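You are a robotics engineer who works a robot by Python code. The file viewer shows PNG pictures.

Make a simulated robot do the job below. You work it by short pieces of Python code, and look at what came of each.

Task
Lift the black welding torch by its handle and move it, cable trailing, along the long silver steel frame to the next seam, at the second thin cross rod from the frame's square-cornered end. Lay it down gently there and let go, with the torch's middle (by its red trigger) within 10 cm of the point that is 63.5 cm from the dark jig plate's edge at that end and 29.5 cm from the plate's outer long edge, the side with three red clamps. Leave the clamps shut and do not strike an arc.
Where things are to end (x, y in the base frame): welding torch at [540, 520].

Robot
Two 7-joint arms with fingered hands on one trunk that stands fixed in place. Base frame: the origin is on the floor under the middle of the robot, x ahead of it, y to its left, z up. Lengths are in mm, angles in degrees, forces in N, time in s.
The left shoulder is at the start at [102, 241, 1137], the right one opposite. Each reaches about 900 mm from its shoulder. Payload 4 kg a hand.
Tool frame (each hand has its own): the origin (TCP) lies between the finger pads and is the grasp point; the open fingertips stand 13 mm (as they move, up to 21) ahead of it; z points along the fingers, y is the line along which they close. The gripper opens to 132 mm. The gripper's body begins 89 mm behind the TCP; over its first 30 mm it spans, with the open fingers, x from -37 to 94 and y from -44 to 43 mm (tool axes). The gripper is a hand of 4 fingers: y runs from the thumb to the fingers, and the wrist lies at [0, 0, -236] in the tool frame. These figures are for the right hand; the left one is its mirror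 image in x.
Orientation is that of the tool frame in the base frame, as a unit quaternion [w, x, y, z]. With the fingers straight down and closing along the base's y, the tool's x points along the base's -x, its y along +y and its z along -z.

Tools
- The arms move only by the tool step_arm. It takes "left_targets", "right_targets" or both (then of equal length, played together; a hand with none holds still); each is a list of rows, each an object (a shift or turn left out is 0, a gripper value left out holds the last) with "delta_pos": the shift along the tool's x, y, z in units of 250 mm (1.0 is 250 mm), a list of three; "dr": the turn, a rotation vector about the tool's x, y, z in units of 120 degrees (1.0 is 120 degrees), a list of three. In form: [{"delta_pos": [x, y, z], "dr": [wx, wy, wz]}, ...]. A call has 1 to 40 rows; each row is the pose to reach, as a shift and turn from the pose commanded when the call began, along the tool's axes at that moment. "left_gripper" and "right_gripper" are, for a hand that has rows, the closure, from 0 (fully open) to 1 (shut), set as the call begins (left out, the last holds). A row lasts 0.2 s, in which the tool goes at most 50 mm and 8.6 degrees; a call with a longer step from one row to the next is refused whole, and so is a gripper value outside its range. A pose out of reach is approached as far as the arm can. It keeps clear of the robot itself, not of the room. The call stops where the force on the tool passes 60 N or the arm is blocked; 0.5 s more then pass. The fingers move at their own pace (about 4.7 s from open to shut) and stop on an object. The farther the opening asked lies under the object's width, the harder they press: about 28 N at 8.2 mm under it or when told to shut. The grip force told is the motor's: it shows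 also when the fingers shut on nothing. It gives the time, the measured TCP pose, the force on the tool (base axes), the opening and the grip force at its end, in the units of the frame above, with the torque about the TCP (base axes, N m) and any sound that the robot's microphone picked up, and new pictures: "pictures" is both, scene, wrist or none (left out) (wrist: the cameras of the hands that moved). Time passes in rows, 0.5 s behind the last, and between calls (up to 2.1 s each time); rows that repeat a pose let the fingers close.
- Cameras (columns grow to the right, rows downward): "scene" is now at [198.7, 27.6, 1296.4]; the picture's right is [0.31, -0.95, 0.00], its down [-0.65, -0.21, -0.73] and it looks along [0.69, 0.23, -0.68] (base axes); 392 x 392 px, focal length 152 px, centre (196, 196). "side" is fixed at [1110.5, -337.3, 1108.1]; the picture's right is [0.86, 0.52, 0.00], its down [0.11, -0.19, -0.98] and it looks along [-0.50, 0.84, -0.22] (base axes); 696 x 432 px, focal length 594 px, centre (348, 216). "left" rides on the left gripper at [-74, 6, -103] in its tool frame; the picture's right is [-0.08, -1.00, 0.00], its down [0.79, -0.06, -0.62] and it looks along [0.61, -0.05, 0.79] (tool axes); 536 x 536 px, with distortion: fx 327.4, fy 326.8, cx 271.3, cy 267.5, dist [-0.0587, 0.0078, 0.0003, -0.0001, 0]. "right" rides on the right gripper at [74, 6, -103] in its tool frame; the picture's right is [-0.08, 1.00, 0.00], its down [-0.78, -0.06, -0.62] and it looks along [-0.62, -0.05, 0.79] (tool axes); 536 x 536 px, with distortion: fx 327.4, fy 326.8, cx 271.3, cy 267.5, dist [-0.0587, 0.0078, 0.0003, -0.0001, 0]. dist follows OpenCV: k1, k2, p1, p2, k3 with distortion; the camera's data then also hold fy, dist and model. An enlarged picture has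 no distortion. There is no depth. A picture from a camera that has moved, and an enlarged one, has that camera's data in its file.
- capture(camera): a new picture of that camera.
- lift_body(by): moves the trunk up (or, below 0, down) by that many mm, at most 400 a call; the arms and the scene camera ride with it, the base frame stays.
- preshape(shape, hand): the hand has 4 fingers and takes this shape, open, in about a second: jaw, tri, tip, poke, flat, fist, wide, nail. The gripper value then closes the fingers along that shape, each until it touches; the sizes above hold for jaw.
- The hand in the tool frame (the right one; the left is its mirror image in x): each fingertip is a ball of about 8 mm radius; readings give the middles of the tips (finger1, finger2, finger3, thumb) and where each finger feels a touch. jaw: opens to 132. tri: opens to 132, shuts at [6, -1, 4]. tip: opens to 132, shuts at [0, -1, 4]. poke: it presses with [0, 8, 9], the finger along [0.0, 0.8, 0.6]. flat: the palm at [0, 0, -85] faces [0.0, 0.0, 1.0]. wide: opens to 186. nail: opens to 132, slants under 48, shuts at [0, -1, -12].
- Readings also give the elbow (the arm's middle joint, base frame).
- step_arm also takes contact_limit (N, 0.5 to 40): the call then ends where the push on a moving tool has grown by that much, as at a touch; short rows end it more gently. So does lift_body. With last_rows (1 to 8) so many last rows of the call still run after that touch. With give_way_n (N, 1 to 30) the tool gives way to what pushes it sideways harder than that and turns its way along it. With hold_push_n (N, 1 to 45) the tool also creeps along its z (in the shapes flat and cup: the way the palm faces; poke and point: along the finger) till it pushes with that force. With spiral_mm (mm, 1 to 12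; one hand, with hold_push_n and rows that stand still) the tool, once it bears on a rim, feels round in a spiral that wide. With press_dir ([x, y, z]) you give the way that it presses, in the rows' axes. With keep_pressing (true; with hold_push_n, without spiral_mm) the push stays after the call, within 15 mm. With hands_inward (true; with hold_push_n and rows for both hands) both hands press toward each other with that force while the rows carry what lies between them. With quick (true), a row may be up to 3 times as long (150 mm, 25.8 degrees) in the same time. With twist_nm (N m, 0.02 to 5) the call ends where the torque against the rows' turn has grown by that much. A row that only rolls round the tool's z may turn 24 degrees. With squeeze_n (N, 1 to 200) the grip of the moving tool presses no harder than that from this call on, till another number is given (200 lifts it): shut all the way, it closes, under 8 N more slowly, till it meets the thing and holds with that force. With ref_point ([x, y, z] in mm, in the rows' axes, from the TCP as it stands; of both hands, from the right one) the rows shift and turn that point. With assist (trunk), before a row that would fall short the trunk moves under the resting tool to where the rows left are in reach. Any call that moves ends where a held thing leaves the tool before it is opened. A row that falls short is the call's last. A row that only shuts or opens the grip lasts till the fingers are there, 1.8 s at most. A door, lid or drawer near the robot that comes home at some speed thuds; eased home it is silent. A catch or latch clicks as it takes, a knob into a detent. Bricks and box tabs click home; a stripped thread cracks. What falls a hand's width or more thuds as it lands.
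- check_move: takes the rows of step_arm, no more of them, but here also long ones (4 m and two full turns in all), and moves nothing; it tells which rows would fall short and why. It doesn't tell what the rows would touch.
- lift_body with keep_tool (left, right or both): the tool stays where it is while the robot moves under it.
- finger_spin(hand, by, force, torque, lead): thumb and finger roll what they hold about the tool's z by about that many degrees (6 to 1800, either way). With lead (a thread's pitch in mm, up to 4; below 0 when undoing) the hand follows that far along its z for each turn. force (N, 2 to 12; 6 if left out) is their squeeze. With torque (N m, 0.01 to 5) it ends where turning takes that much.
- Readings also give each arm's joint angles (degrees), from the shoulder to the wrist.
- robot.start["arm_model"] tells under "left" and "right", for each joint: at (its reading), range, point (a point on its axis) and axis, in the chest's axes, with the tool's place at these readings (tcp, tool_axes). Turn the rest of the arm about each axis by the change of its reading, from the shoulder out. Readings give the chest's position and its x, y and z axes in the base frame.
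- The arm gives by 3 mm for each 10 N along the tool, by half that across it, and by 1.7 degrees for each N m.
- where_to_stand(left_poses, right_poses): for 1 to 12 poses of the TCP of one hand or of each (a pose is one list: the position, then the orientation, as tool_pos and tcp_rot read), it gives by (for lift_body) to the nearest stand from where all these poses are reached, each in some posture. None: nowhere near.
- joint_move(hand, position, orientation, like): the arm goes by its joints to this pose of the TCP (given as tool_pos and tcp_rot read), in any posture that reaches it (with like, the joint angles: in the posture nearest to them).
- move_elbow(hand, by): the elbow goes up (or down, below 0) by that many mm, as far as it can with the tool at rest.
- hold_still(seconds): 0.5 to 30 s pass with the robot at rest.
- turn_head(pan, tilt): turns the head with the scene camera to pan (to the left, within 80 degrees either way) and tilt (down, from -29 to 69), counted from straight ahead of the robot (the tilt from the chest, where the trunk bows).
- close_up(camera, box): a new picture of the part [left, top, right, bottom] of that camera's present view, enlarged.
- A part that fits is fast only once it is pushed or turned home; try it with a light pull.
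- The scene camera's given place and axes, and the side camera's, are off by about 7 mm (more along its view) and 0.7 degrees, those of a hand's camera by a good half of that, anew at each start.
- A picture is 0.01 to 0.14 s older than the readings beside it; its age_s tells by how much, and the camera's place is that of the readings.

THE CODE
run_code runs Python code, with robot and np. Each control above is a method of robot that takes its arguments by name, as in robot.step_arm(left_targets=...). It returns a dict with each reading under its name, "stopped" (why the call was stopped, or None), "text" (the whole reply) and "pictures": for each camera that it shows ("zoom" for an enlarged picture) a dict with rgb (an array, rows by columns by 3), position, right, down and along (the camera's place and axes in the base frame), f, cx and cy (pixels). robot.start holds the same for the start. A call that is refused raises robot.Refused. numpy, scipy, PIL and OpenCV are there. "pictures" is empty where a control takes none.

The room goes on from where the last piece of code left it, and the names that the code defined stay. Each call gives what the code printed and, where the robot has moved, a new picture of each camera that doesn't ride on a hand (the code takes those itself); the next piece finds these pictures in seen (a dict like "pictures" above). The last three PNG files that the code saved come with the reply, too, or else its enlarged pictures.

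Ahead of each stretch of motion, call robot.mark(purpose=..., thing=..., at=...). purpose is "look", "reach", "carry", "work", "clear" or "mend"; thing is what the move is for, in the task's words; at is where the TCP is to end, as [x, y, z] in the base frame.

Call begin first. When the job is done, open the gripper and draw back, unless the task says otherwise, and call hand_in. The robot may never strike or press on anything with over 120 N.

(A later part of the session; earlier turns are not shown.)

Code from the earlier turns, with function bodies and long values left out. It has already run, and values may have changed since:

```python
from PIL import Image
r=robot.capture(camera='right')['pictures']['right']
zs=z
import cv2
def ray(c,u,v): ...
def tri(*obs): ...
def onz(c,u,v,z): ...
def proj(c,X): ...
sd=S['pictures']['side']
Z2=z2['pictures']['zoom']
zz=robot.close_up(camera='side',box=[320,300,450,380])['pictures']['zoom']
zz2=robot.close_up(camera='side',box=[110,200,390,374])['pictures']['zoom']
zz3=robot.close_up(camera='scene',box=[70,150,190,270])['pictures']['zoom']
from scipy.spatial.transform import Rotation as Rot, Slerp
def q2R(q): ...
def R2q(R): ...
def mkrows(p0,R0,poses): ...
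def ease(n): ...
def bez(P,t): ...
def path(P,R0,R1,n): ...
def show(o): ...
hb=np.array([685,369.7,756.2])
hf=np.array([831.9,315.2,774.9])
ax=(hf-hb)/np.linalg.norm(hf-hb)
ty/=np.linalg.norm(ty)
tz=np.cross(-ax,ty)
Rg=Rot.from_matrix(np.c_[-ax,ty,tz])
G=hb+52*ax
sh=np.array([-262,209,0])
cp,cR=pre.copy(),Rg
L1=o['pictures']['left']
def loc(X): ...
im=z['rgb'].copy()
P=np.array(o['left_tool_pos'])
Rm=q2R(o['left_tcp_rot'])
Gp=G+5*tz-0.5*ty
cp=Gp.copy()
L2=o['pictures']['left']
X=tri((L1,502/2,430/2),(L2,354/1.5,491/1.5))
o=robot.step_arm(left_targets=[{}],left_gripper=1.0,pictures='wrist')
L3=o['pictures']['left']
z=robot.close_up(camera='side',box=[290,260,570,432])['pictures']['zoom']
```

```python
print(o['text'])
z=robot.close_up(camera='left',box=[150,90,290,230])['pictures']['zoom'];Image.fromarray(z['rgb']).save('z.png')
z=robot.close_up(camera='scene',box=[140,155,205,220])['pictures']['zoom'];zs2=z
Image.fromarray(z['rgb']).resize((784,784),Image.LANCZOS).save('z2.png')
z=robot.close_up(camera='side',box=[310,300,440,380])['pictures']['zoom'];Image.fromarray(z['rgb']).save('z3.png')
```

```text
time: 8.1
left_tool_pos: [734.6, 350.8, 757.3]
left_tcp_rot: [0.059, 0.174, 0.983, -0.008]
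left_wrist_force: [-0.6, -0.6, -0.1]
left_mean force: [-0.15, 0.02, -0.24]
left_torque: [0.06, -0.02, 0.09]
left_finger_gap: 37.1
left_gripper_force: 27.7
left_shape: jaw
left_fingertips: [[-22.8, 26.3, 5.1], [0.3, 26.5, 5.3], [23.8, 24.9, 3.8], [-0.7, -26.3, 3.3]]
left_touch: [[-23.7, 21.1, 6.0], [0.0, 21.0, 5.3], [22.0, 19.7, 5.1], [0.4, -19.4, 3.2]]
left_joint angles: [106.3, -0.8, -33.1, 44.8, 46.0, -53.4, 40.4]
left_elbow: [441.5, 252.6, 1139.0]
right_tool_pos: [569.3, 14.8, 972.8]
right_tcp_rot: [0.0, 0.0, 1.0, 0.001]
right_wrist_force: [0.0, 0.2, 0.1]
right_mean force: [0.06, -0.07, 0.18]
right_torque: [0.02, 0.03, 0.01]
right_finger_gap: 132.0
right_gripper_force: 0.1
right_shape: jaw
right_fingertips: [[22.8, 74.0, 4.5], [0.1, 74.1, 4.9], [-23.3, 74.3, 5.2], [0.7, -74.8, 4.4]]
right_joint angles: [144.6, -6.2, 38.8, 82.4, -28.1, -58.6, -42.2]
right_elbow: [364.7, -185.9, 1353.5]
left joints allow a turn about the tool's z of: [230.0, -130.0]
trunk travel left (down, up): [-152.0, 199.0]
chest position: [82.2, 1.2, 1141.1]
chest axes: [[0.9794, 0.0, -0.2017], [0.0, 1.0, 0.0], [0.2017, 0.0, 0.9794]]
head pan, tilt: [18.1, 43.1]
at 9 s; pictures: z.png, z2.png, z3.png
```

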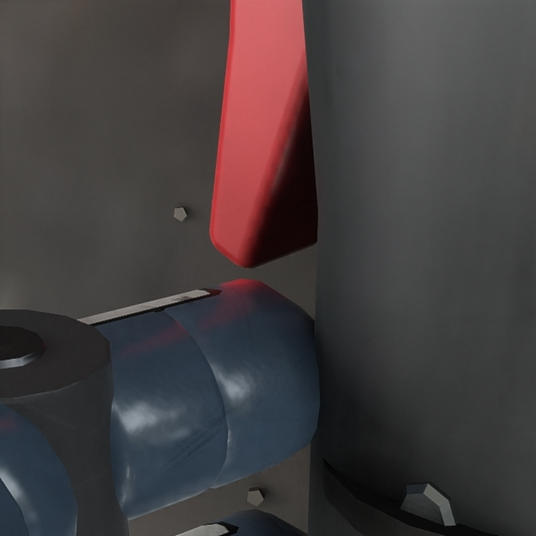

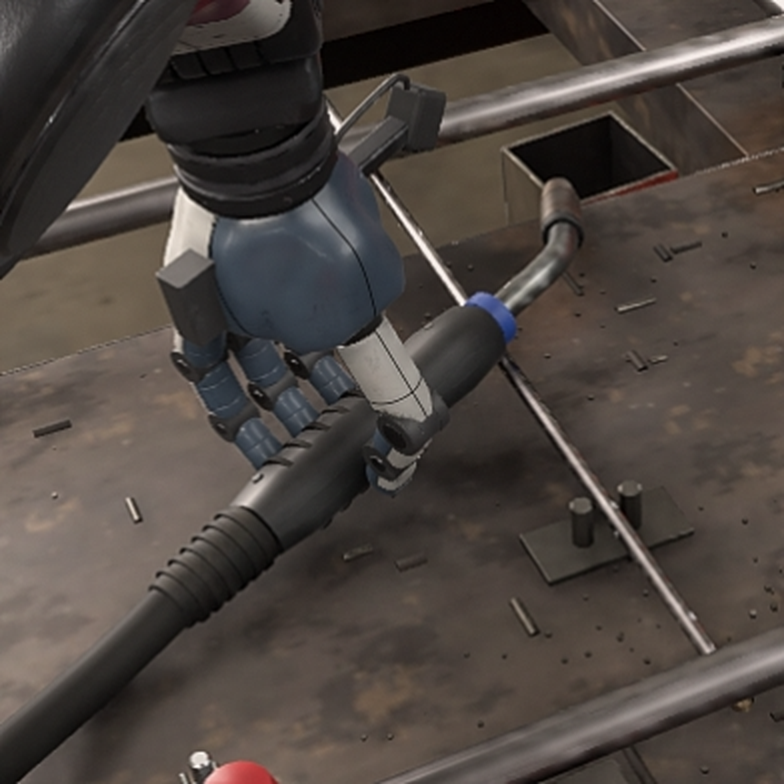

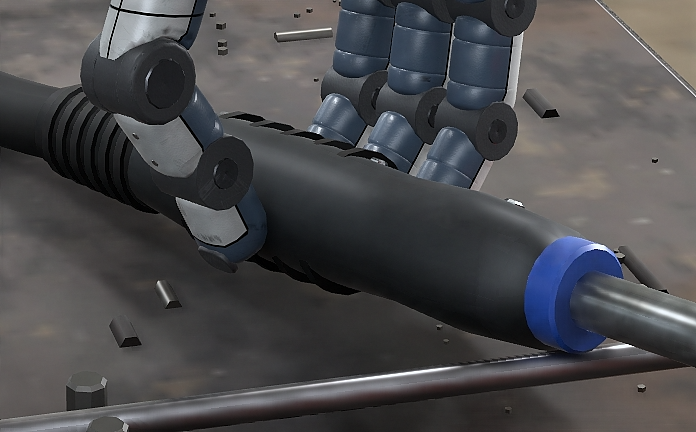

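```python
robot.mark(purpose='carry',thing='welding torch',at=(Gp+sh).round().tolist())
up=Gp+np.array([-18,14,75])
o=robot.step_arm(left_targets=mkrows(cp,cR,path([cp,cp+[0,0,50],up],cR,Rg,7)),pictures='wrist')
cp=up.copy();show(o);L4=o['pictures']['left']
Image.fromarray(L4['rgb']).resize((804,804),Image.LANCZOS).save('l.png')
```

```text
stopped None
time 10.5
left_tool_pos [715.9, 365.2, 831.9]
left_tcp_rot [0.059, 0.171, 0.983, -0.01]
left_wrist_force [-1.2, 0.1, -6.4]
left_torque [-0.01, -0.06, 0.22]
left_finger_gap 36.5
left_gripper_force 27.9
left_shape jaw
left_fingertips [[-22.8, 26.3, 5.1], [0.3, 26.5, 5.3], [23.8, 24.9, 3.8], [-0.7, -26.3, 3.3]]
left_touch [[-23.4, 20.7, 5.6], [-0.3, 20.1, 5.8], [23.3, 19.9, 5.5], [-0.1, -20.5, 2.4]]
left_joint angles [118.9, -2.2, -32.6, 58.7, 44.6, -53.9, 35.3]
left_elbow [438.0, 242.7, 1214.2]
left joints allow a turn about the tool's z of [250.0, -140.0]
chest position [82.5, 1.5, 1141.1]
at 11 s; pictures: scene, side, l.png
```

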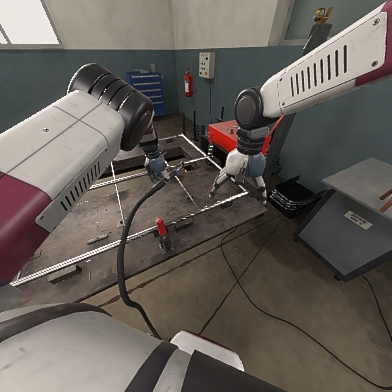

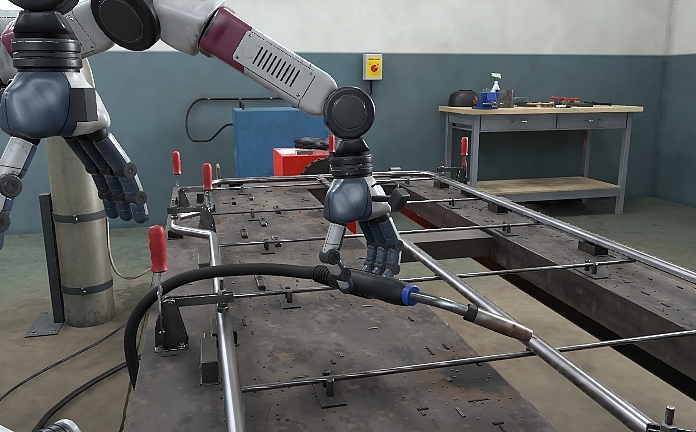

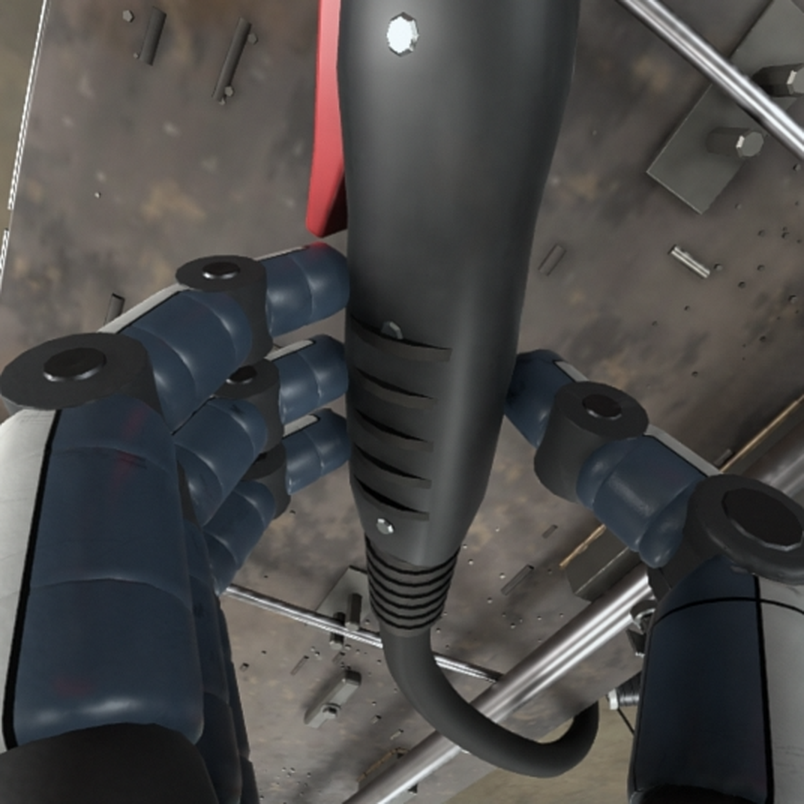

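```python
za=robot.close_up(camera='side',box=[290,220,570,394])['pictures']['zoom'];Image.fromarray(za['rgb']).save('z.png')
zb=robot.close_up(camera='scene',box=[135,140,200,205])['pictures']['zoom'];Image.fromarray(zb['rgb']).resize((784,784),Image.LANCZOS).save('z2.png')
V=np.array([275.3,280.3,0]);V/=np.linalg.norm(V);U=np.array([-V[1],V[0],0]);T=np.array([540,520,0.])
def uv(X): d=np.array(X)-T;return np.array([d@U,d@V,X[2]]).round(1)
print('rod1',[uv(onz(L1,a/2,b/2,750)) for a,b in((712,0),(1072,287))],uv([669.9,167.4,752]))
print('rod2',[uv(onz(L1,a/2,b/2,750)) for a,b in((245,754),(645,886))],[uv(onz(L4,a/1.5,b/1.5,750)) for a,b in((228,590),(497,677))],uv([431.6,401.3,752]),uv([706.5,682.6,752]))
print('inner edge',[uv(onz(L1,a/2,b/2,730)) for a,b in((93,0),(20,425))],[uv(onz(zs,a/2,b/2,730)) for a,b in((0,376),(784,148))])
print('tube',[uv(onz(L1,a/2,b/2,765)) for a,b in((470,1072),(1072,555))])
print('pins2',uv(onz(L1,466/2,820/2,757)),uv(onz(L1,442/2,843/2,757)))
print('strap',uv(onz(L1,465/2,888/2,740)),uv(onz(L1,413/2,945/2,740)))
print('grasp',uv(Gp),'corner',uv(onz(r,333/2,573/2,730)))
```

```text
rod1 [array([-353.4,   18.8,  750. ]), array([-352.1, -124.3,  750. ])] [-339.7 -160.5  752. ]
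rod2 [array([-14.9,  45.8, 750. ]), array([ -11.6, -185.5,  750. ])] [array([-15.3,  15.1, 750. ]), array([ -13.1, -186.2,  750. ])] [  -5.8 -160.6  752. ] [ -4.9 232.7 752. ]
inner edge [array([-275.8,  171.9,  730. ]), array([-128.1,  173.1,  730. ])] [array([-126.5,  174.3,  730. ]), array([-568.1,  175.8,  730. ])]
tube [array([ 242.8, -195.6,  765. ]), array([-284.6, -193.3,  765. ])]
pins2 [-29.5 -65.  757. ] [ -5.9 -62.4 757. ]
strap [  54.3 -101.8  740. ] [ 133.2 -100.7  740. ]
grasp [-256.6   15.3  757.4] corner [-642.7 -305.7  730. ]
at 11 s; pictures: z.png, z2.png
```

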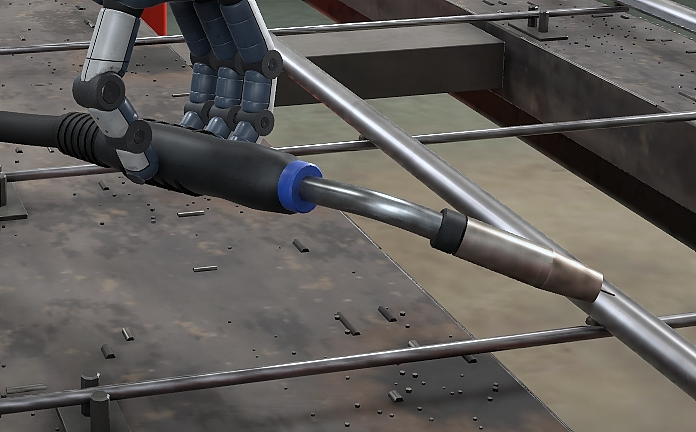

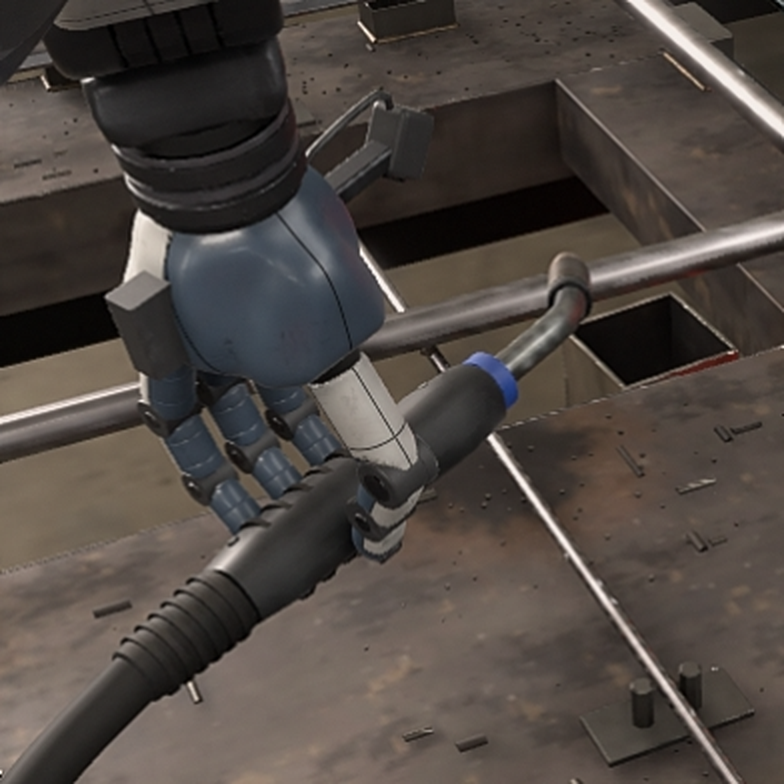

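```python
P=np.array(o['left_tool_pos']);Rm=q2R(o['left_tcp_rot'])
pts={}
for nm,a,b in (('tip',(598,286),(569,264)),('ring',(451,231),(571,296)),('blue',(299,187),(492,380)),('hend',(108,137),(228,597)),('send',(64,130),(140,675))):
    X,e=tri((za,*a),(zb,b[0]/2,b[1]/2));pts[nm]=Rm.inv().apply(X-P);print(nm,X,e,pts[nm].round(1))
pts['trig']=np.array([-55,15,5.])
Rp=Rot.from_euler('z',4,degrees=True)*Rg
Dp=T+65*U-28*V+[0,0,Gp[2]]
print(Dp)
for k,v in pts.items():print(k,uv(Gp+Rg.apply(v)),uv(Dp+Rp.apply(v)))
above=Dp+[0,0,55]
pa=path([cp,cp+[-35,30,75],Dp+[0,0,190],above],cR,Rp,20)
print(np.array([p for p,_ in pa]).round())
print(robot.check_move(left_targets=mkrows(cp,cR,pa))['text'])
```

```text
tip [953.1 362.9 810. ] [4.4, 4.4] [-219.8   77.9   48.6]
ring [886.7 333.4 835.4] [4.4, 4.4] [-170.7   27.7   17. ]
blue [802.3 336.1 841.6] [4.5, 4.5] [-91.7   1.8   1.3]
hend [651.7 383.9 828.6] [3.0, 3.0] [66.7 -4.1 -4.7]
send [608.8 399.  821.2] [2.5, 2.5] [112.7  -4.4  -2.8]
[474.00629389 545.57011447 757.39762451]
tip [-429.2  178.   735.2] [-95.8 146.3 735.2]
ring [-401.8  110.7  760.7] [-73.2  77.3 760.7]
blue [-339.1   54.2  767. ] [-14.6  16.6 767. ]
hend [-197.4  -15.7  754.2] [121.9 -63.1 754.2]
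send [-156.   -34.6  746.8] [161.9 -84.8 746.8]
trig [-300.9   51.5  759. ] [ 23.4  11.3 759. ]
[[715. 366. 834.]
 [712. 368. 840.]
 [706. 373. 848.]
 [697. 380. 857.]
 [684. 390. 867.]
 [668. 402. 877.]
 [650. 416. 886.]
 [629. 431. 893.]
 [607. 448. 898.]
 [584. 465. 901.]
 [561. 482. 901.]
 [538. 499. 897.]
 [518. 514. 889.]
 [500. 526. 878.]
 [487. 536. 863.]
 [479. 542. 847.]
 [476. 544. 832.]
 [474. 545. 821.]
 [474. 546. 815.]
 [474. 546. 812.]]
every row is in reach
left fingertips at the last pose, as now bent (base frame): [[505.0, 565.0, 811.0], [482.0, 570.0, 809.0], [460.0, 576.0, 807.0], [468.0, 521.0, 810.0]]
at 11 s; pictures: scene, side
```

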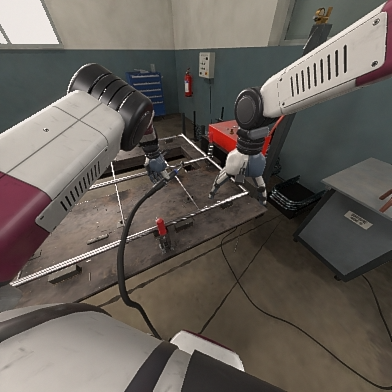

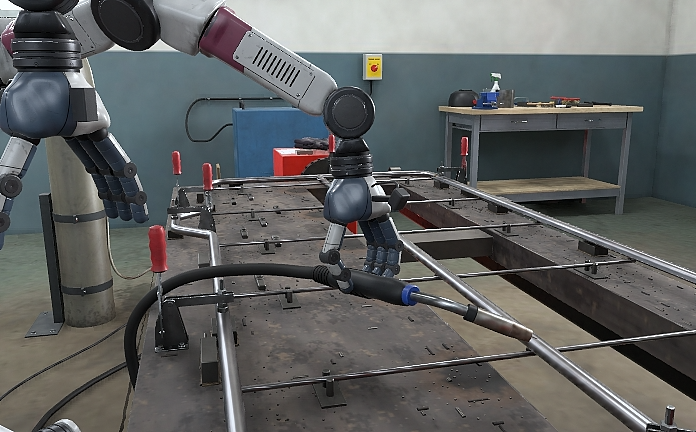

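```python
robot.mark(purpose='carry',thing='welding torch',at=Dp.round().tolist())
o=robot.step_arm(left_targets=mkrows(cp,cR,pa),pictures='wrist')
cp,cR=above.copy(),Rp;show(o);L5=o['pictures']['left']
Image.fromarray(L5['rgb']).resize((804,804),Image.LANCZOS).save('l.png')
za=robot.close_up(camera='side',box=[130,180,450,379])['pictures']['zoom'];Image.fromarray(za['rgb']).save('z.png')
zb=robot.close_up(camera='scene',box=[0,130,210,340])['pictures']['zoom'];Image.fromarray(zb['rgb']).resize((784,784),Image.LANCZOS).save('z2.png')
```

```text
stopped stopped in row 13 (left hand): the held thing left the tool; the commanded pose is now the measured one
time 13.7
left_tool_pos [526.7, 505.5, 893.4]
left_tcp_rot [0.057, 0.154, 0.986, -0.008]
left_wrist_force [1.0, -0.2, -0.6]
left_torque [0.01, -0.02, 0.01]
left_finger_gap 4.9
left_gripper_force 0.0
left_shape jaw
left_fingertips [[-23.1, 10.2, 5.4], [-0.6, 10.2, 4.6], [22.9, 12.8, 5.9], [0.2, -11.3, 3.2]]
left_joint angles [143.2, 9.6, -39.2, 97.2, 44.2, -42.3, 4.6]
left_elbow [367.5, 316.2, 1342.0]
left joints allow a turn about the tool's z of [250.0, -180.0]
chest position [83.7, 0.4, 1141.6]
at 15 s; pictures: scene, side, l.png, z.png, z2.png
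```

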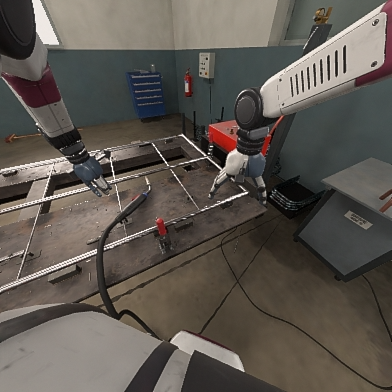

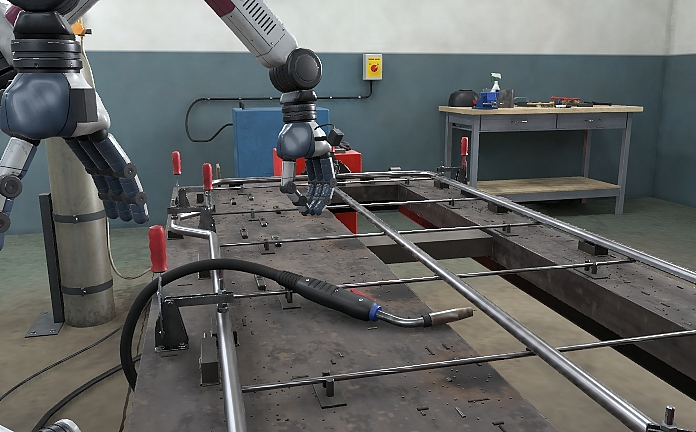

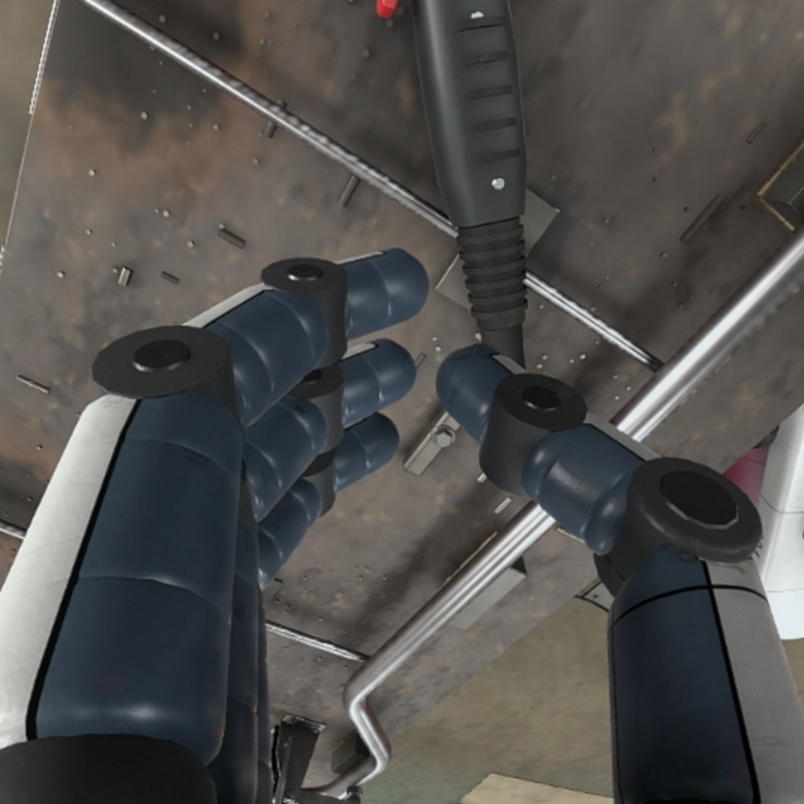

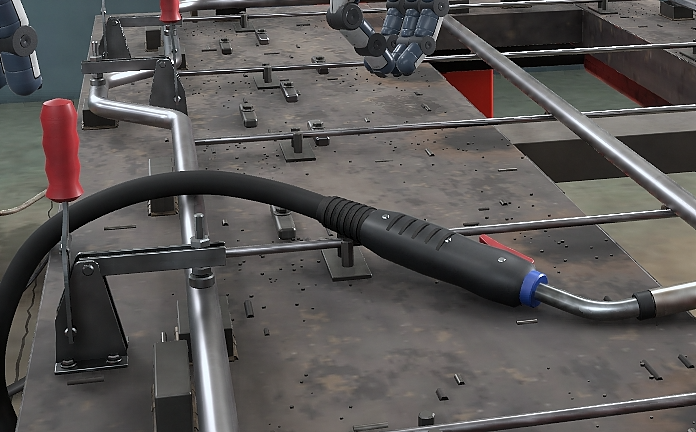

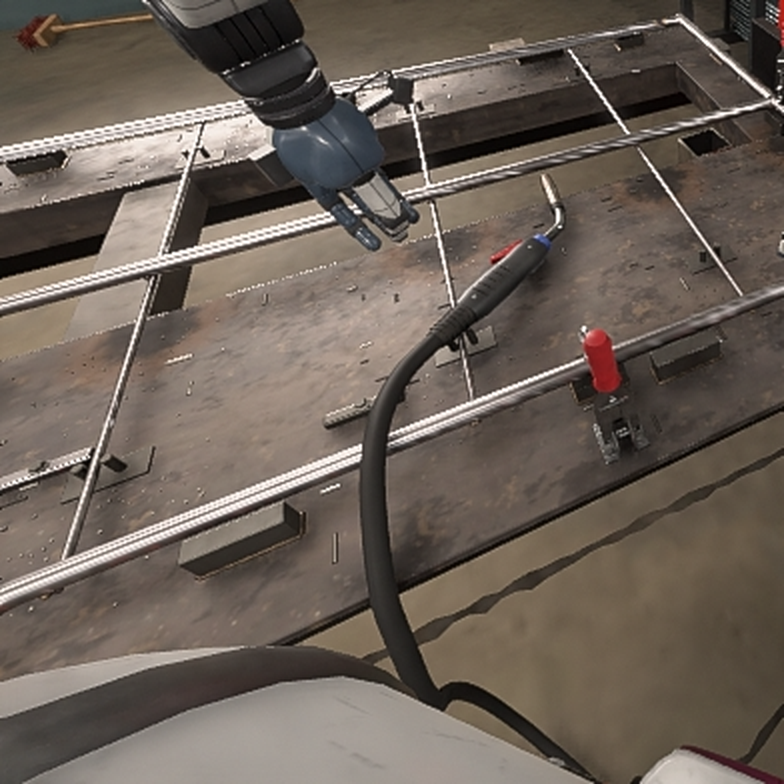

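```python
print(o['text'][:300]);print([k for k in o])
cp=np.array(o['left_tool_pos']);cR=q2R(o['left_tcp_rot'])
za=robot.close_up(camera='side',box=[265,235,485,372])['pictures']['zoom'];Image.fromarray(za['rgb']).resize((1392,864),Image.LANCZOS).save('z.png')
zb=robot.close_up(camera='scene',box=[102,170,167,235])['pictures']['zoom'];Image.fromarray(zb['rgb']).resize((784,784),Image.LANCZOS).save('z2.png')
L6=robot.capture(camera='left')['pictures']['left'];Image.fromarray(L6['rgb']).resize((1072,1072),Image.LANCZOS).save('l.png')
ct=dict(L6);ct['position']=cR.inv().apply(L6['position']-cp)
for k in('right','down','along'):ct[k]=cR.inv().apply(L6[k])
def onx(u,v,x):
    p,d=ray(ct,u/1.5,v/1.5);return (p+d*(x-p[0])/d[0]).round(1)
print('gap71 F',onx(141,270,-34),onx(8,376,-34),'T',onx(672,414,-12))
print('gap37 F',onx(219,269,-34),onx(70,362,-34),'T',onx(601,405,-12),onx(762,515,-13))
print('gap5 F',onx(304,271,-34),onx(162,354,-34),'T',onx(540,396,-12),onx(698,497,-13))
```

```text
time: 13.7
left_tool_pos: [526.7, 505.5, 893.4]
left_tcp_rot: [0.057, 0.154, 0.986, -0.008]
left_wrist_force: [1.0, -0.2, -0.6]
left_torque: [0.01, -0.02, 0.01]
left_finger_gap: 4.9
left_gripper_force: 0.0
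left_shape: jaw
left_fingertips: [[-23.1, 10.2, 5.4], [-0.6, 10.2, 4.6], [22.9, 12.8, 5.9], [0
['stopped', 'text', 'time', 'left_tool_pos', 'left_tcp_rot', 'left_wrist_force', 'left_torque', 'left_finger_gap', 'left_gripper_force', 'left_shape', 'left_fingertips', 'left_joint angles', 'left_elbow', 'right_tool_pos', 'right_tcp_rot', 'right_wrist_force', 'right_torque', 'right_finger_gap', 'right_gripper_force', 'right_shape', 'right_fingertips', 'right_joint angles', 'right_elbow', "left joints allow a turn about the tool's z of", 'trunk travel left (down, up)', 'chest position', 'chest axes', 'head pan, tilt', 'heard', 'stopped in row 13 (left hand)', 'pictures']
gap71 F [-34.   57.4 -13.8] [-34.   60.5 -50.5] T [-12.  -56.2 -21.3]
gap37 F [-34.   42.7 -11.2] [-34.   53.9 -46.3] T [-12.  -40.1 -19.6] [-13.  -60.  -50.4]
gap5 F [-34.   25.9  -9.6] [-34.   41.7 -42.8] T [-12.  -26.6 -17.7] [-13.  -49.5 -46.7]
at 16 s; pictures: z.png, z2.png, l.png
```

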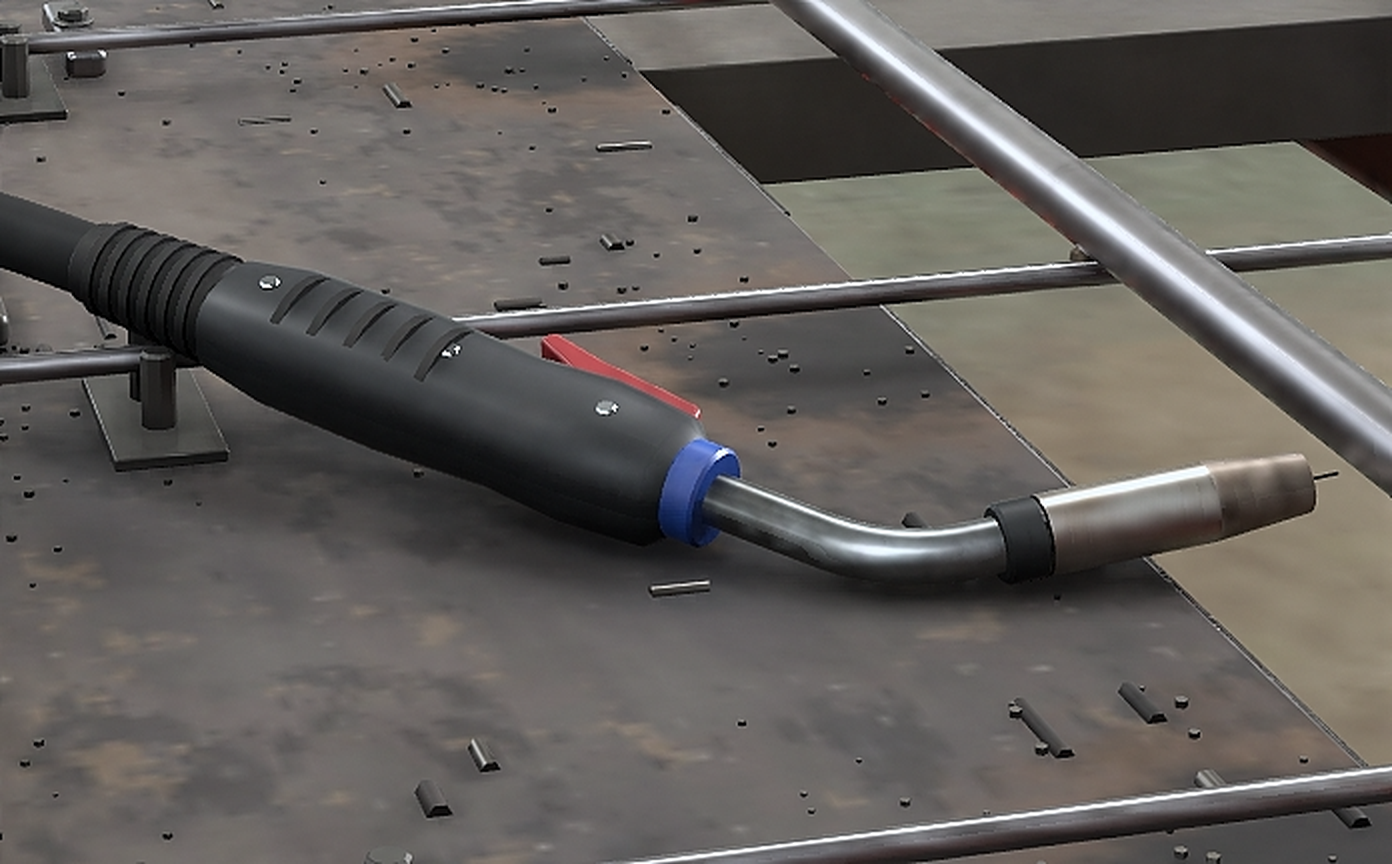

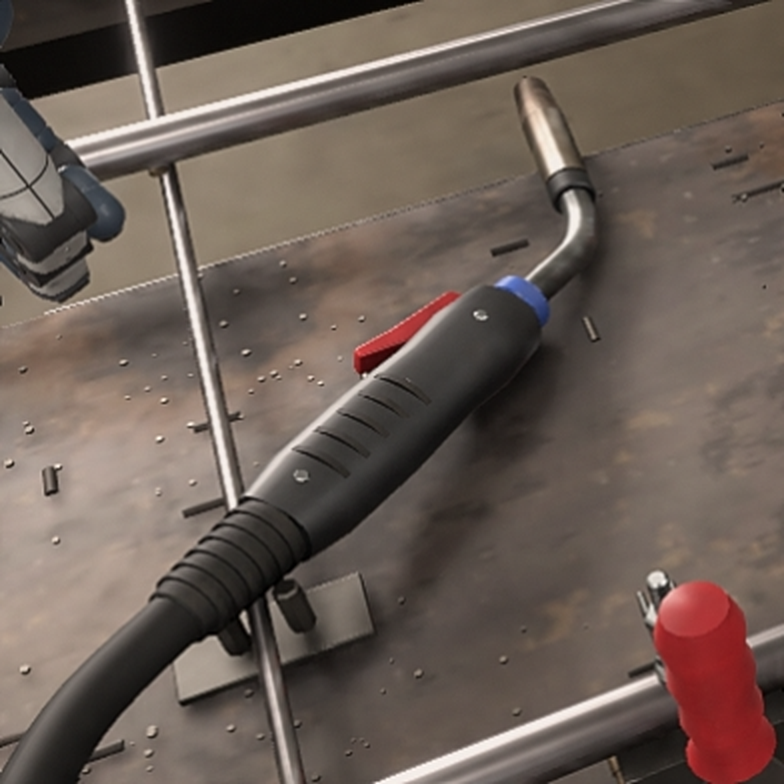

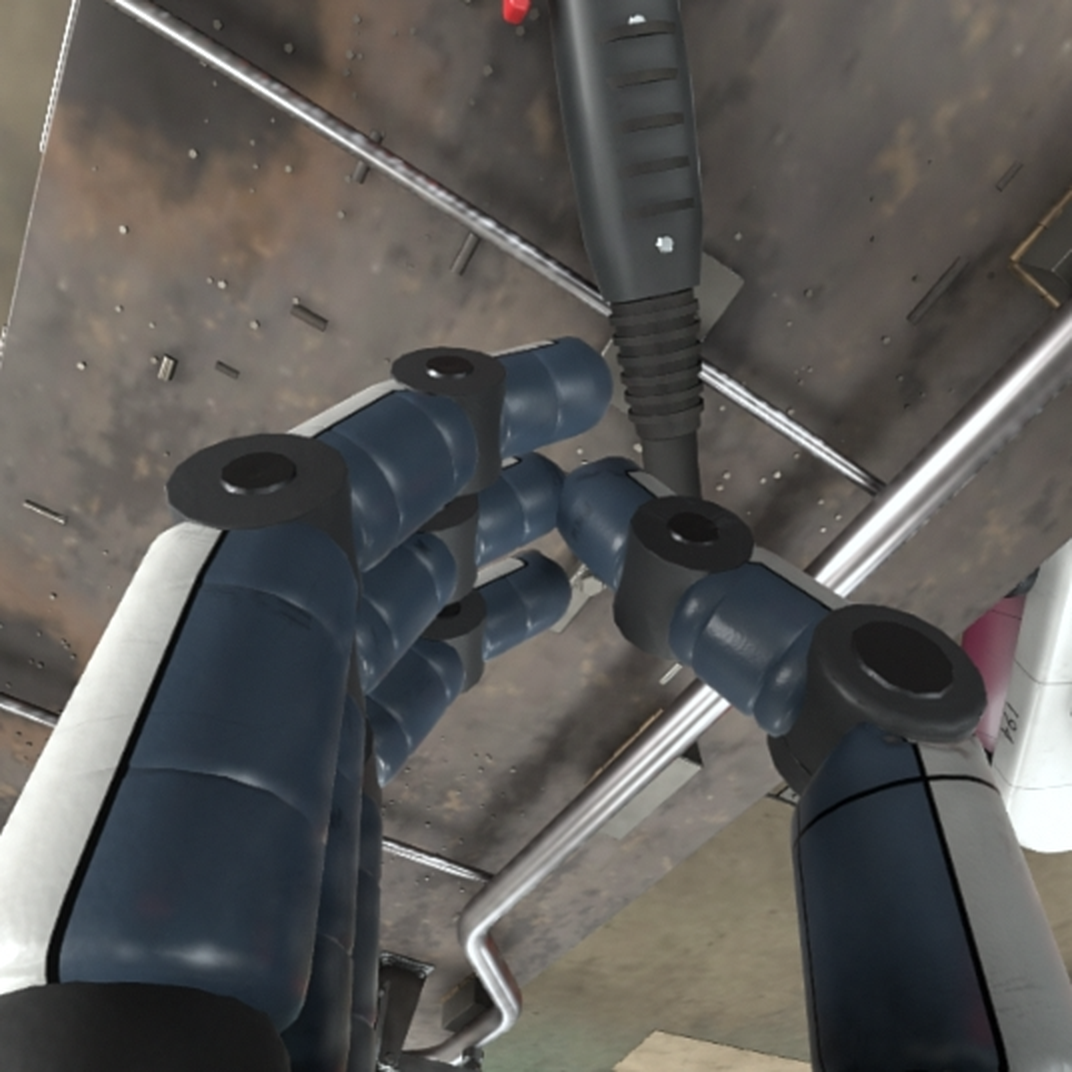

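```python
print(o['heard'])
def h(c,u,v):return (c,u/2,v/2)
N={}
for nm,obs in dict(tip=[h(za,1306,484),h(zb,529,86)],ring=[h(za,1022,540),h(zb,570,185)],blue=[h(za,697,492),h(zb,522,302)],
  hend=[h(za,215,312),h(zb,272,530)],hendL=[h(za,215,312),h(L6,653,288)],hendL2=[h(zb,272,530),h(L6,653,288)],send=[h(za,102,265),h(zb,182,612)],
  s0=[h(za,269,283),h(zb,302,476)],s0L=[h(za,269,283),h(L6,665,243)],s0L2=[h(zb,302,476),h(L6,665,243)],s1L=[h(za,451,351),h(L6,636,20)],s2=[h(za,606,408),h(zb,481,315)],
  trigr=[h(za,548,340),h(zb,357,350)],trigrL=[h(za,548,340),h(L6,506,12)],trigf=[h(za,698,408),h(zb,447,293)]).items():
    X,e=tri(*obs);N[nm]=X;print(nm,X,e,uv(X))
for (a,b,v,z) in ((551,683,20,759),(567,696,130,765),(583,702,225,770),(607,698,292,773)):
    A=onz(L6,a/2,v/2,z);B=onz(L6,b/2,v/2,z);print((A+B)/2,np.linalg.norm(A-B).round(1))
d=N['blue']-N['hend'];print(np.linalg.norm(d),np.degrees(np.arctan2(d[1],d[0])),np.degrees(np.arcsin(d[2]/np.linalg.norm(d))))
print('plate',tri(h(za,227,457),h(zb,360,574)),tri(h(za,117,466),h(zb,373,632),h(L6,743,280)))
print('plateLL',tri(h(L1,458,747),h(L6,664,238)) ,tri(h(L1,437,934),(L5,444/1.5,437/1.5)))
z=robot.close_up(camera='scene',box=[80,240,200,360])['pictures']['zoom'];Image.fromarray(z['rgb']).resize((784,784),Image.LANCZOS).save('z.png');zc=z
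z=robot.close_up(camera='side',box=[0,240,310,432])['pictures']['zoom'];Image.fromarray(z['rgb']).save('z2.png');zd=z
```

```text
thud
tip [814.7 547.8 748.9] [4.3, 4.3] [-176.5  212.3  748.9]
ring [759.7 493.2 741.1] [4.4, 4.4] [-175.5  134.8  741.1]
blue [678.6 468.5 744.7] [3.3, 3.3] [-135.    60.4  744.7]
hend [521.9 473.8 763.9] [3.2, 3.2] [-19.5 -45.6 763.9]
hendL [532.8 462.3 765.6] [4.2, 4.2] [-35.3 -46.2 765.6]
hendL2 [529.7 470.1 765.3] [8.7, 8.7] [-27.6 -42.8 765.3]
send [478.1 478.2 767.9] [1.9, 1.9] [ 14.9 -73.2 767.9]
s0 [541.5 471.2 775.7] [2.1, 2.1] [-35.3 -33.8 775.7]
s0L [550.8 459.1 778.7] [2.0, 2.0] [-50.4 -35.9 778.7]
s0L2 [546.6 465.2 779.7] [7.8, 7.8] [-43.1 -34.5 779.7]
s1L [611.9 456.7 771.7] [2.9, 2.9] [-95.7   5.2 771.7]
s2 [651.4 467.4 762.2] [2.6, 2.6] [-116.3   40.5  762.2]
trigr [614.1 501.5 764.5] [3.5, 3.5] [-65.8  38.7 764.5]
trigrL [622.  492.2 766.4] [4.2, 4.2] [-78.   37.6 766.4]
trigf [664.2 494.4 756. ] [2.6, 2.6] [-106.5   68.8  756. ]
[617.  461.9 759. ] 40.4
[586.5 463.5 765. ] 41.2
[558.4 465.3 770. ] 39.6
[536.9  465.75 773.  ] 31.3
157.96081792647192 -1.9371532579308035 -6.981515709816347
plate (array([536.2, 457.6, 728.3]), [2.3, 2.3]) (array([518.4, 429.5, 731.1]), [1.5, 8.1, 7.5])
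plateLL (array([545.6, 451.4, 734.4]), [2.8, 2.8]) (array([407.1, 510.7, 752.7]), [0.3, 0.3])
at 16 s; pictures: z.png, z2.png
```

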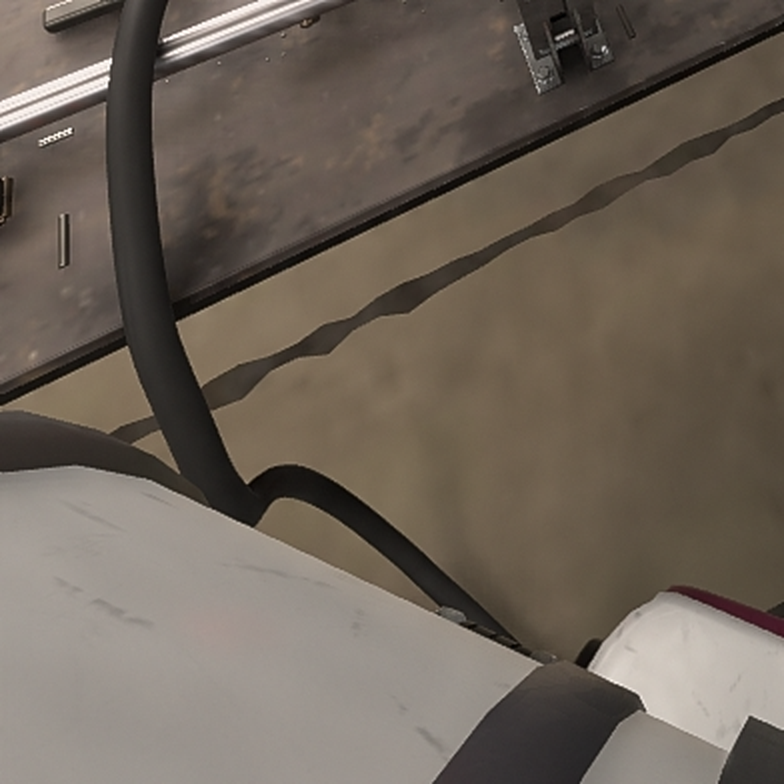

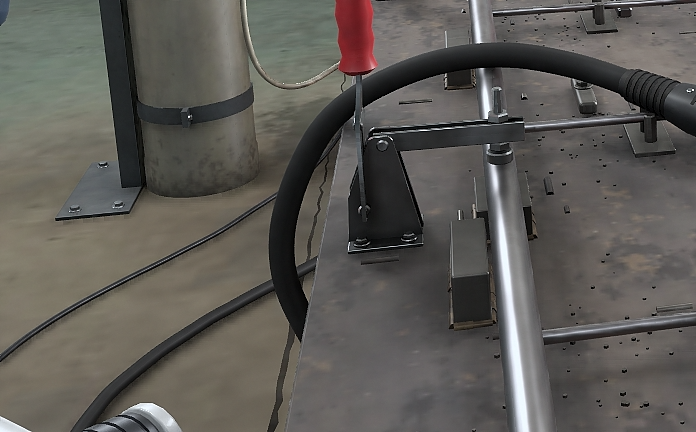

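```python
from scipy.optimize import least_squares
def t(c,u,v):return (c,u/1.5,v/1.5)
def cid(c):
    p=np.array(c['position']);return 0 if abs(p[2]-1296)<10 else 1 if p[0]>1100 else 2
def adj(c,x):
    i=cid(c);B=np.c_[c['right'],c['down'],c['along']];d=dict(c)
    d['position']=c['position']+B@x[6*i:6*i+3];B2=B@Rot.from_rotvec(x[6*i+3:6*i+6],degrees=True).as_matrix()
    d['right'],d['down'],d['along']=B2.T;return d
OB=dict(pin1=[h(zs,581,506),(Z2,90,280),h(L1,930,228),t(L4,748,145)],pin2=[h(zs,629,490),(Z2,99,302),h(L1,989,151)],
 padA=[h(L1,1040,103),h(zs,693,532),(Z2,79,371)],padB=[h(L1,881,308),h(zs,549,582),t(L4,701,212),t(L2,783,333)],padC=[h(L1,812,259),t(L2,710,283),h(zs,521,539),t(L4,647,173)],padD=[h(L1,968,42),(Z2,142,361),h(zs,661,488)],
 sc1=[h(L1,516,215),(zz,375,159),t(L2,367,267)],sc0=[h(L1,502,430),h(zs,267,449),t(L2,354,491)],
 bolt=[h(zz3,565,444),(zz2,277,196),h(L1,873,911)],
 s0=[h(za,269,283),h(zb,302,476),h(L6,665,243)],s1=[h(za,451,351),h(L6,636,20)],s2=[h(za,606,408),h(zb,481,315)],
 p2a=[h(za,117,466),h(zb,373,632),h(L6,743,280)],p2b=[h(za,227,457),h(zb,360,574),h(L1,458,747)],
 stub=[h(za,680,588),h(zb,590,329),(Z2,190,119),h(L1,364,475)],stub2=[h(zs,524,616),(Z2,26,294),h(L1,870,367),t(L2,757,389),t(L4,690,262)],
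 strapbolt=[h(L1,437,934),t(L5,444,437),h(zz3,176,573),(zz2,369,185)],
 tip=[h(za,1306,484),h(zb,529,86)],wire=[h(za,1338,474),h(zb,523,68)],ring=[h(za,1022,540),h(zb,570,185)],blue=[h(za,697,492),h(zb,522,302)],
 hend=[h(za,215,312),h(zb,272,530),h(L6,653,288)],send=[h(za,102,265),h(zb,182,612),h(L6,664,418)],trigr=[h(za,548,340),h(zb,357,350),h(L6,506,12)],trigf=[h(za,698,408),h(zb,447,293)])
names=list(OB);X0=np.array([tri(*OB[n])[0] for n in names])
P1=np.array([724.2,354.3,847.6]);R1=q2R([0.06,0.174,0.983,-0.009])
known=[(sd,290+u/2.9,230+v/2.9,P1+R1.apply(q)) for (u,v),q in zip([(326,119),(294,113),(263,108),(121,160)],[[-23.5,54.8,5.1],[-0.5,54.2,5.5],[23,53.9,5.2],[-0.5,-55.9,2]])]
known+=[(L1,u/2,v/2,P1+R1.apply(q)) for (u,v),q in zip([(258,362),(278,480),(296,574),(858,524)],[[-23.5,54.8,5.1],[-0.5,54.2,5.5],[23,53.9,5.2],[-0.5,-55.9,2]])]
sig=np.array([5,5,8,.5,.5,.5]*2+[3,3,4,.3,.3,.3])
def res(x):
    r_=list(x[:18]/sig);Xs=x[18:].reshape(-1,3)
    for n,X in zip(names,Xs):
        for c,u,v in OB[n]:
            p,d=ray(adj(c,x),u,v);r_+=list(np.cross(X-p,d)/1.0)
    for c,u,v,X in known:
        p,d=ray(adj(c,x),u,v);r_+=list(np.cross(X-p,d)/1.0)
    return np.array(r_)
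sol=least_squares(res,np.r_[np.zeros(18),X0.ravel()],loss='soft_l1',diff_step=None,max_nfev=25)
cal=sol.x[:18];print(cal.reshape(3,6).round(2),np.sqrt(np.mean(sol.fun[18:]**2)))
W=dict(zip(names,sol.x[18:].reshape(-1,3)))
for n in names:print(n,W[n].round(1),uv(W[n]))
def A(c):return adj(c,cal)
# middle tube and near tube: intersect view planes
def line(c1,a1,b1,c2,a2,b2):
    p,d1=ray(A(c1),*a1);_,d2=ray(A(c1),*b1);n=np.cross(d1,d2);out=[]
    for q in (a2,b2):
        p2,d=ray(A(c2),*q);out.append(uv(p2+d*((p-p2)@n)/(d@n)))
    return out
print('mid tube',line(za,(808/2,0),(1392/2,448/2),zb,(100/2,157/2),(620/2,20/2)))
print('near tube',line(zd,(492,70),(530,430),zz3,(100/2,690/2),(500/2,532/2)))
print('rod2',line(za,(500/2,325/2),(1050/2,275/2),zb,(168/2,180/2),(232/2,490/2)),line(za,(500/2,325/2),(1050/2,275/2),L6,(120/2,0),(600/2,303/2)))
```

```text
[[-0.44 -9.49 16.49 -0.72  0.34  0.13]
 [-3.26 -3.37 -4.   -0.3   0.63  0.16]
 [-2.84 -1.03  8.9   0.11 -0.41 -0.26]] 2.266292955158214
pin1 [734.4 241.3 751.6] [-334.   -62.6  751.6]
pin2 [750.3 224.8 751.4] [-356.8  -63.3  751.4]
padA [756.  197.3 729.2] [-380.2  -78.9  729.2]
padB [707.8 246.4 729.8] [-311.5  -77.6  729.8]
padC [728.8 267.6 728.7] [-311.6  -47.8  728.7]
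padD [777.5 219.3 729.8] [-380.1  -48.1  729.8]
sc1 [769.4 353.  773.9] [-280.7   41.6  773.9]
sc0 [712.8 375.4 765.4] [-224.6   17.9  765.4]
bolt [517.8 290.4 823.1] [-145.  -179.4  823.1]
s0 [551.4 466.5 774.7] [-45.6 -30.2 774.7]
s1 [612.  464.2 766.9] [-90.5  10.7 766.9]
s2 [660.2 463.1 760.1] [-125.6   43.6  760.1]
p2a [523.7 432.  727.7] [-50.  -74.2 727.7]
p2b [545.5 453.4 727.9] [-50.7 -43.7 727.9]
stub [694.4 437.9 727.9] [-167.7   49.7  727.9]
stub2 [687.5 250.2 727.7] [-294.3  -89.1  727.7]
strapbolt [404.6 515.8 744.3] [ 93.6 -97.9 744.3]
tip [823.1 542.7 744.9] [-186.1  214.5  744.9]
wire [830.  548.9 748.2] [-186.7  223.8  748.2]
ring [767.7 488.5 737.9] [-184.5  137.1  737.9]
blue [687.  464.2 742.3] [-144.    63.2  742.3]
hend [533.2 470.4 762.1] [-29.9 -40.2 762.1]
send [489.1 474.2 766.8] [  4.2 -68.3 766.8]
trigr [623.3 498.5 761.6] [-74.5  43.  761.6]
trigf [673.1 489.9 753.6] [-116.1   71.8  753.6]
mid tube [array([  6. , 237.5, 754.9]), array([-240.4,  237.4,  752.8])]
near tube [array([ 128.2, -171.7,  758.4]), array([ -93.2, -177.1,  763.5])]
rod2 [array([-18.4, 217.7, 746.3]), array([-16.3,   5.4, 745.5])] [array([-17.6, 152.3, 746. ]), array([-15.5, -28.6, 745.3])]
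at 16 s; pictures: none, as the robot has not moved
```

```python
hb2=W['hend'].copy();hf2=W['blue'].copy();ax2=(hf2-hb2)/np.linalg.norm(hf2-hb2)
ty2=np.cross([0,0,1],ax2);ty2/=np.linalg.norm(ty2);tz2=np.cross(-ax2,ty2)
def loc2(X): d=np.array(X)-hb2;return np.array([d@ax2,d@ty2,-d@tz2]).round(1)
print({n:loc2(W[n]).tolist() for n in('s0','s1','s2','trigr','trigf','blue','ring','tip','wire','send')})
Rg2=Rot.from_matrix(np.c_[ax2,-ty2,tz2]);G2=hb2+58*ax2
pre2=G2-60*tz2
print((cR.inv()*Rg2).as_rotvec(degrees=True),G2,pre2)
def trap(n,k=3):
    w=np.minimum(1,np.minimum(np.arange(1,n+1),np.arange(n,0,-1))/(k+1));return np.cumsum(w)/w.sum()
sl=Slerp([0,1],Rot.concatenate([cR,Rg2]))
pa=[(bez([cp,pre2-60*tz2,pre2],s),sl(min(s,1))) for s in trap(23)]
D2=G2+114*U-40*V+[0,0,22];Rd2=Rot.from_rotvec(-22*ax2,degrees=True)*Rg2
print(robot.check_move(left_targets=mkrows(cp,cR,pa+[(G2+6*tz2,Rg2),(G2+[-15,0,35],Rg2),(D2+[0,0,15],Rd2),(D2,Rd2),(D2-Rd2.apply([0,0,130]),Rd2)]))['text'])
```

```text
{'s0': [16.6, -3.1, 14.9], 's1': [77.8, -2.9, 14.8], 's2': [126.4, -2.2, 14.2], 'trigr': [88.3, 31.7, 10.8], 'trigf': [139.0, 25.1, 9.3], 'blue': [155.2, -0.0, -0.0], 'ring': [234.8, 27.6, 5.7], 'tip': [286.6, 83.9, 19.4], 'wire': [292.8, 90.4, 23.5], 'send': [-44.4, 2.0, -0.9]}
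[ 19.92899844  -0.28206481 163.34532301] [590.65497698 468.04492544 754.69849538] [598.26959934 467.73852819 814.21255798]
every row is in reach
left fingertips at the last pose, as now bent (base frame): [[475.0, 564.0, 897.0], [498.0, 559.0, 894.0], [521.0, 561.0, 891.0], [498.0, 573.0, 891.0]]
at 16 s; pictures: scene, side
```

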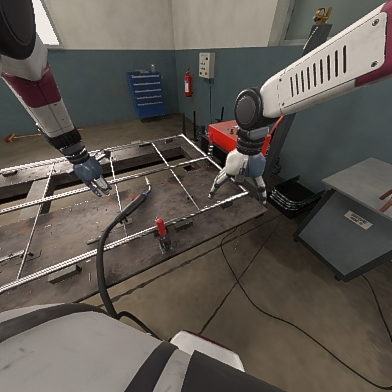

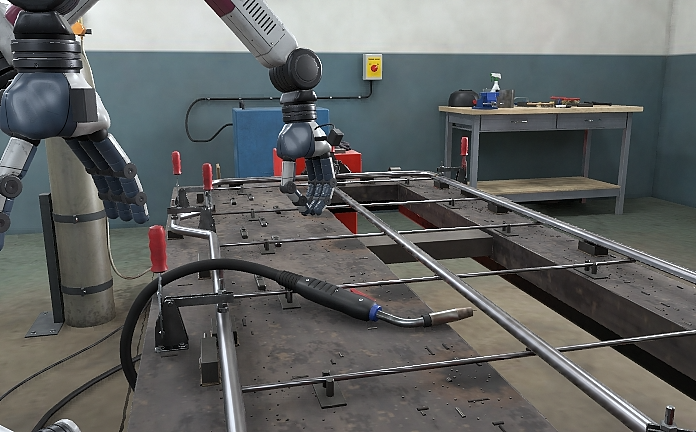

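```python
robot.mark(purpose='mend',thing='welding torch',at=(G2+6*tz2).round().tolist())
o=robot.step_arm(left_targets=mkrows(cp,cR,pa),left_gripper=0.47,pictures='wrist')
cp,cR=pre2.copy(),Rg2;show(o);print(o.get('heard'));L7=o['pictures']['left']
im=np.array(Image.fromarray(L7['rgb']).resize((1072,1072),Image.LANCZOS))
for n in('s0','s1','s2','trigr','blue','ring','tip','hend'):
    u=proj(A(L7),W[n])*2;cv2.circle(im,tuple(int(x) for x in u),4,(0,255,0),-1)
Image.fromarray(im).save('l.png')
ze=robot.close_up(camera='side',box=[265,215,485,352])['pictures']['zoom']
im=np.array(Image.fromarray(ze['rgb']).resize((1392,864),Image.LANCZOS));P=np.array(o['left_tool_pos']);Rm=q2R(o['left_tcp_rot'])
for q in o['left_fingertips']:
    u=proj(A(ze),P+Rm.apply(q))*2;cv2.circle(im,tuple(int(x) for x in u),4,(0,255,0),-1)
for q in (hb2,G2,hf2):
    u=proj(A(ze),q)*2;cv2.circle(im,tuple(int(x) for x in u),4,(255,255,0),-1)
Image.fromarray(im).save('z.png')
```

```text
stopped None
time 20.5
left_tool_pos [598.3, 468.0, 813.7]
left_tcp_rot [-0.001, 0.998, -0.02, -0.063]
left_wrist_force [0.3, 0.8, -0.3]
left_torque [0.0, -0.01, 0.01]
left_finger_gap 70.3
left_gripper_force 0.1
left_shape jaw
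left_fingertips [[-23.4, 42.3, 5.4], [-0.5, 42.8, 4.7], [23.0, 42.0, 4.8], [0.4, -45.1, 3.0]]
left_joint angles [128.3, 23.4, -6.6, 68.7, -9.4, -52.5, -109.8]
left_elbow [395.5, 381.5, 1245.9]
left joints allow a turn about the tool's z of [80.0, -320.0]
chest position [83.4, 0.4, 1141.4]
None
at 20 s; pictures: scene, side, l.png, z.png
```

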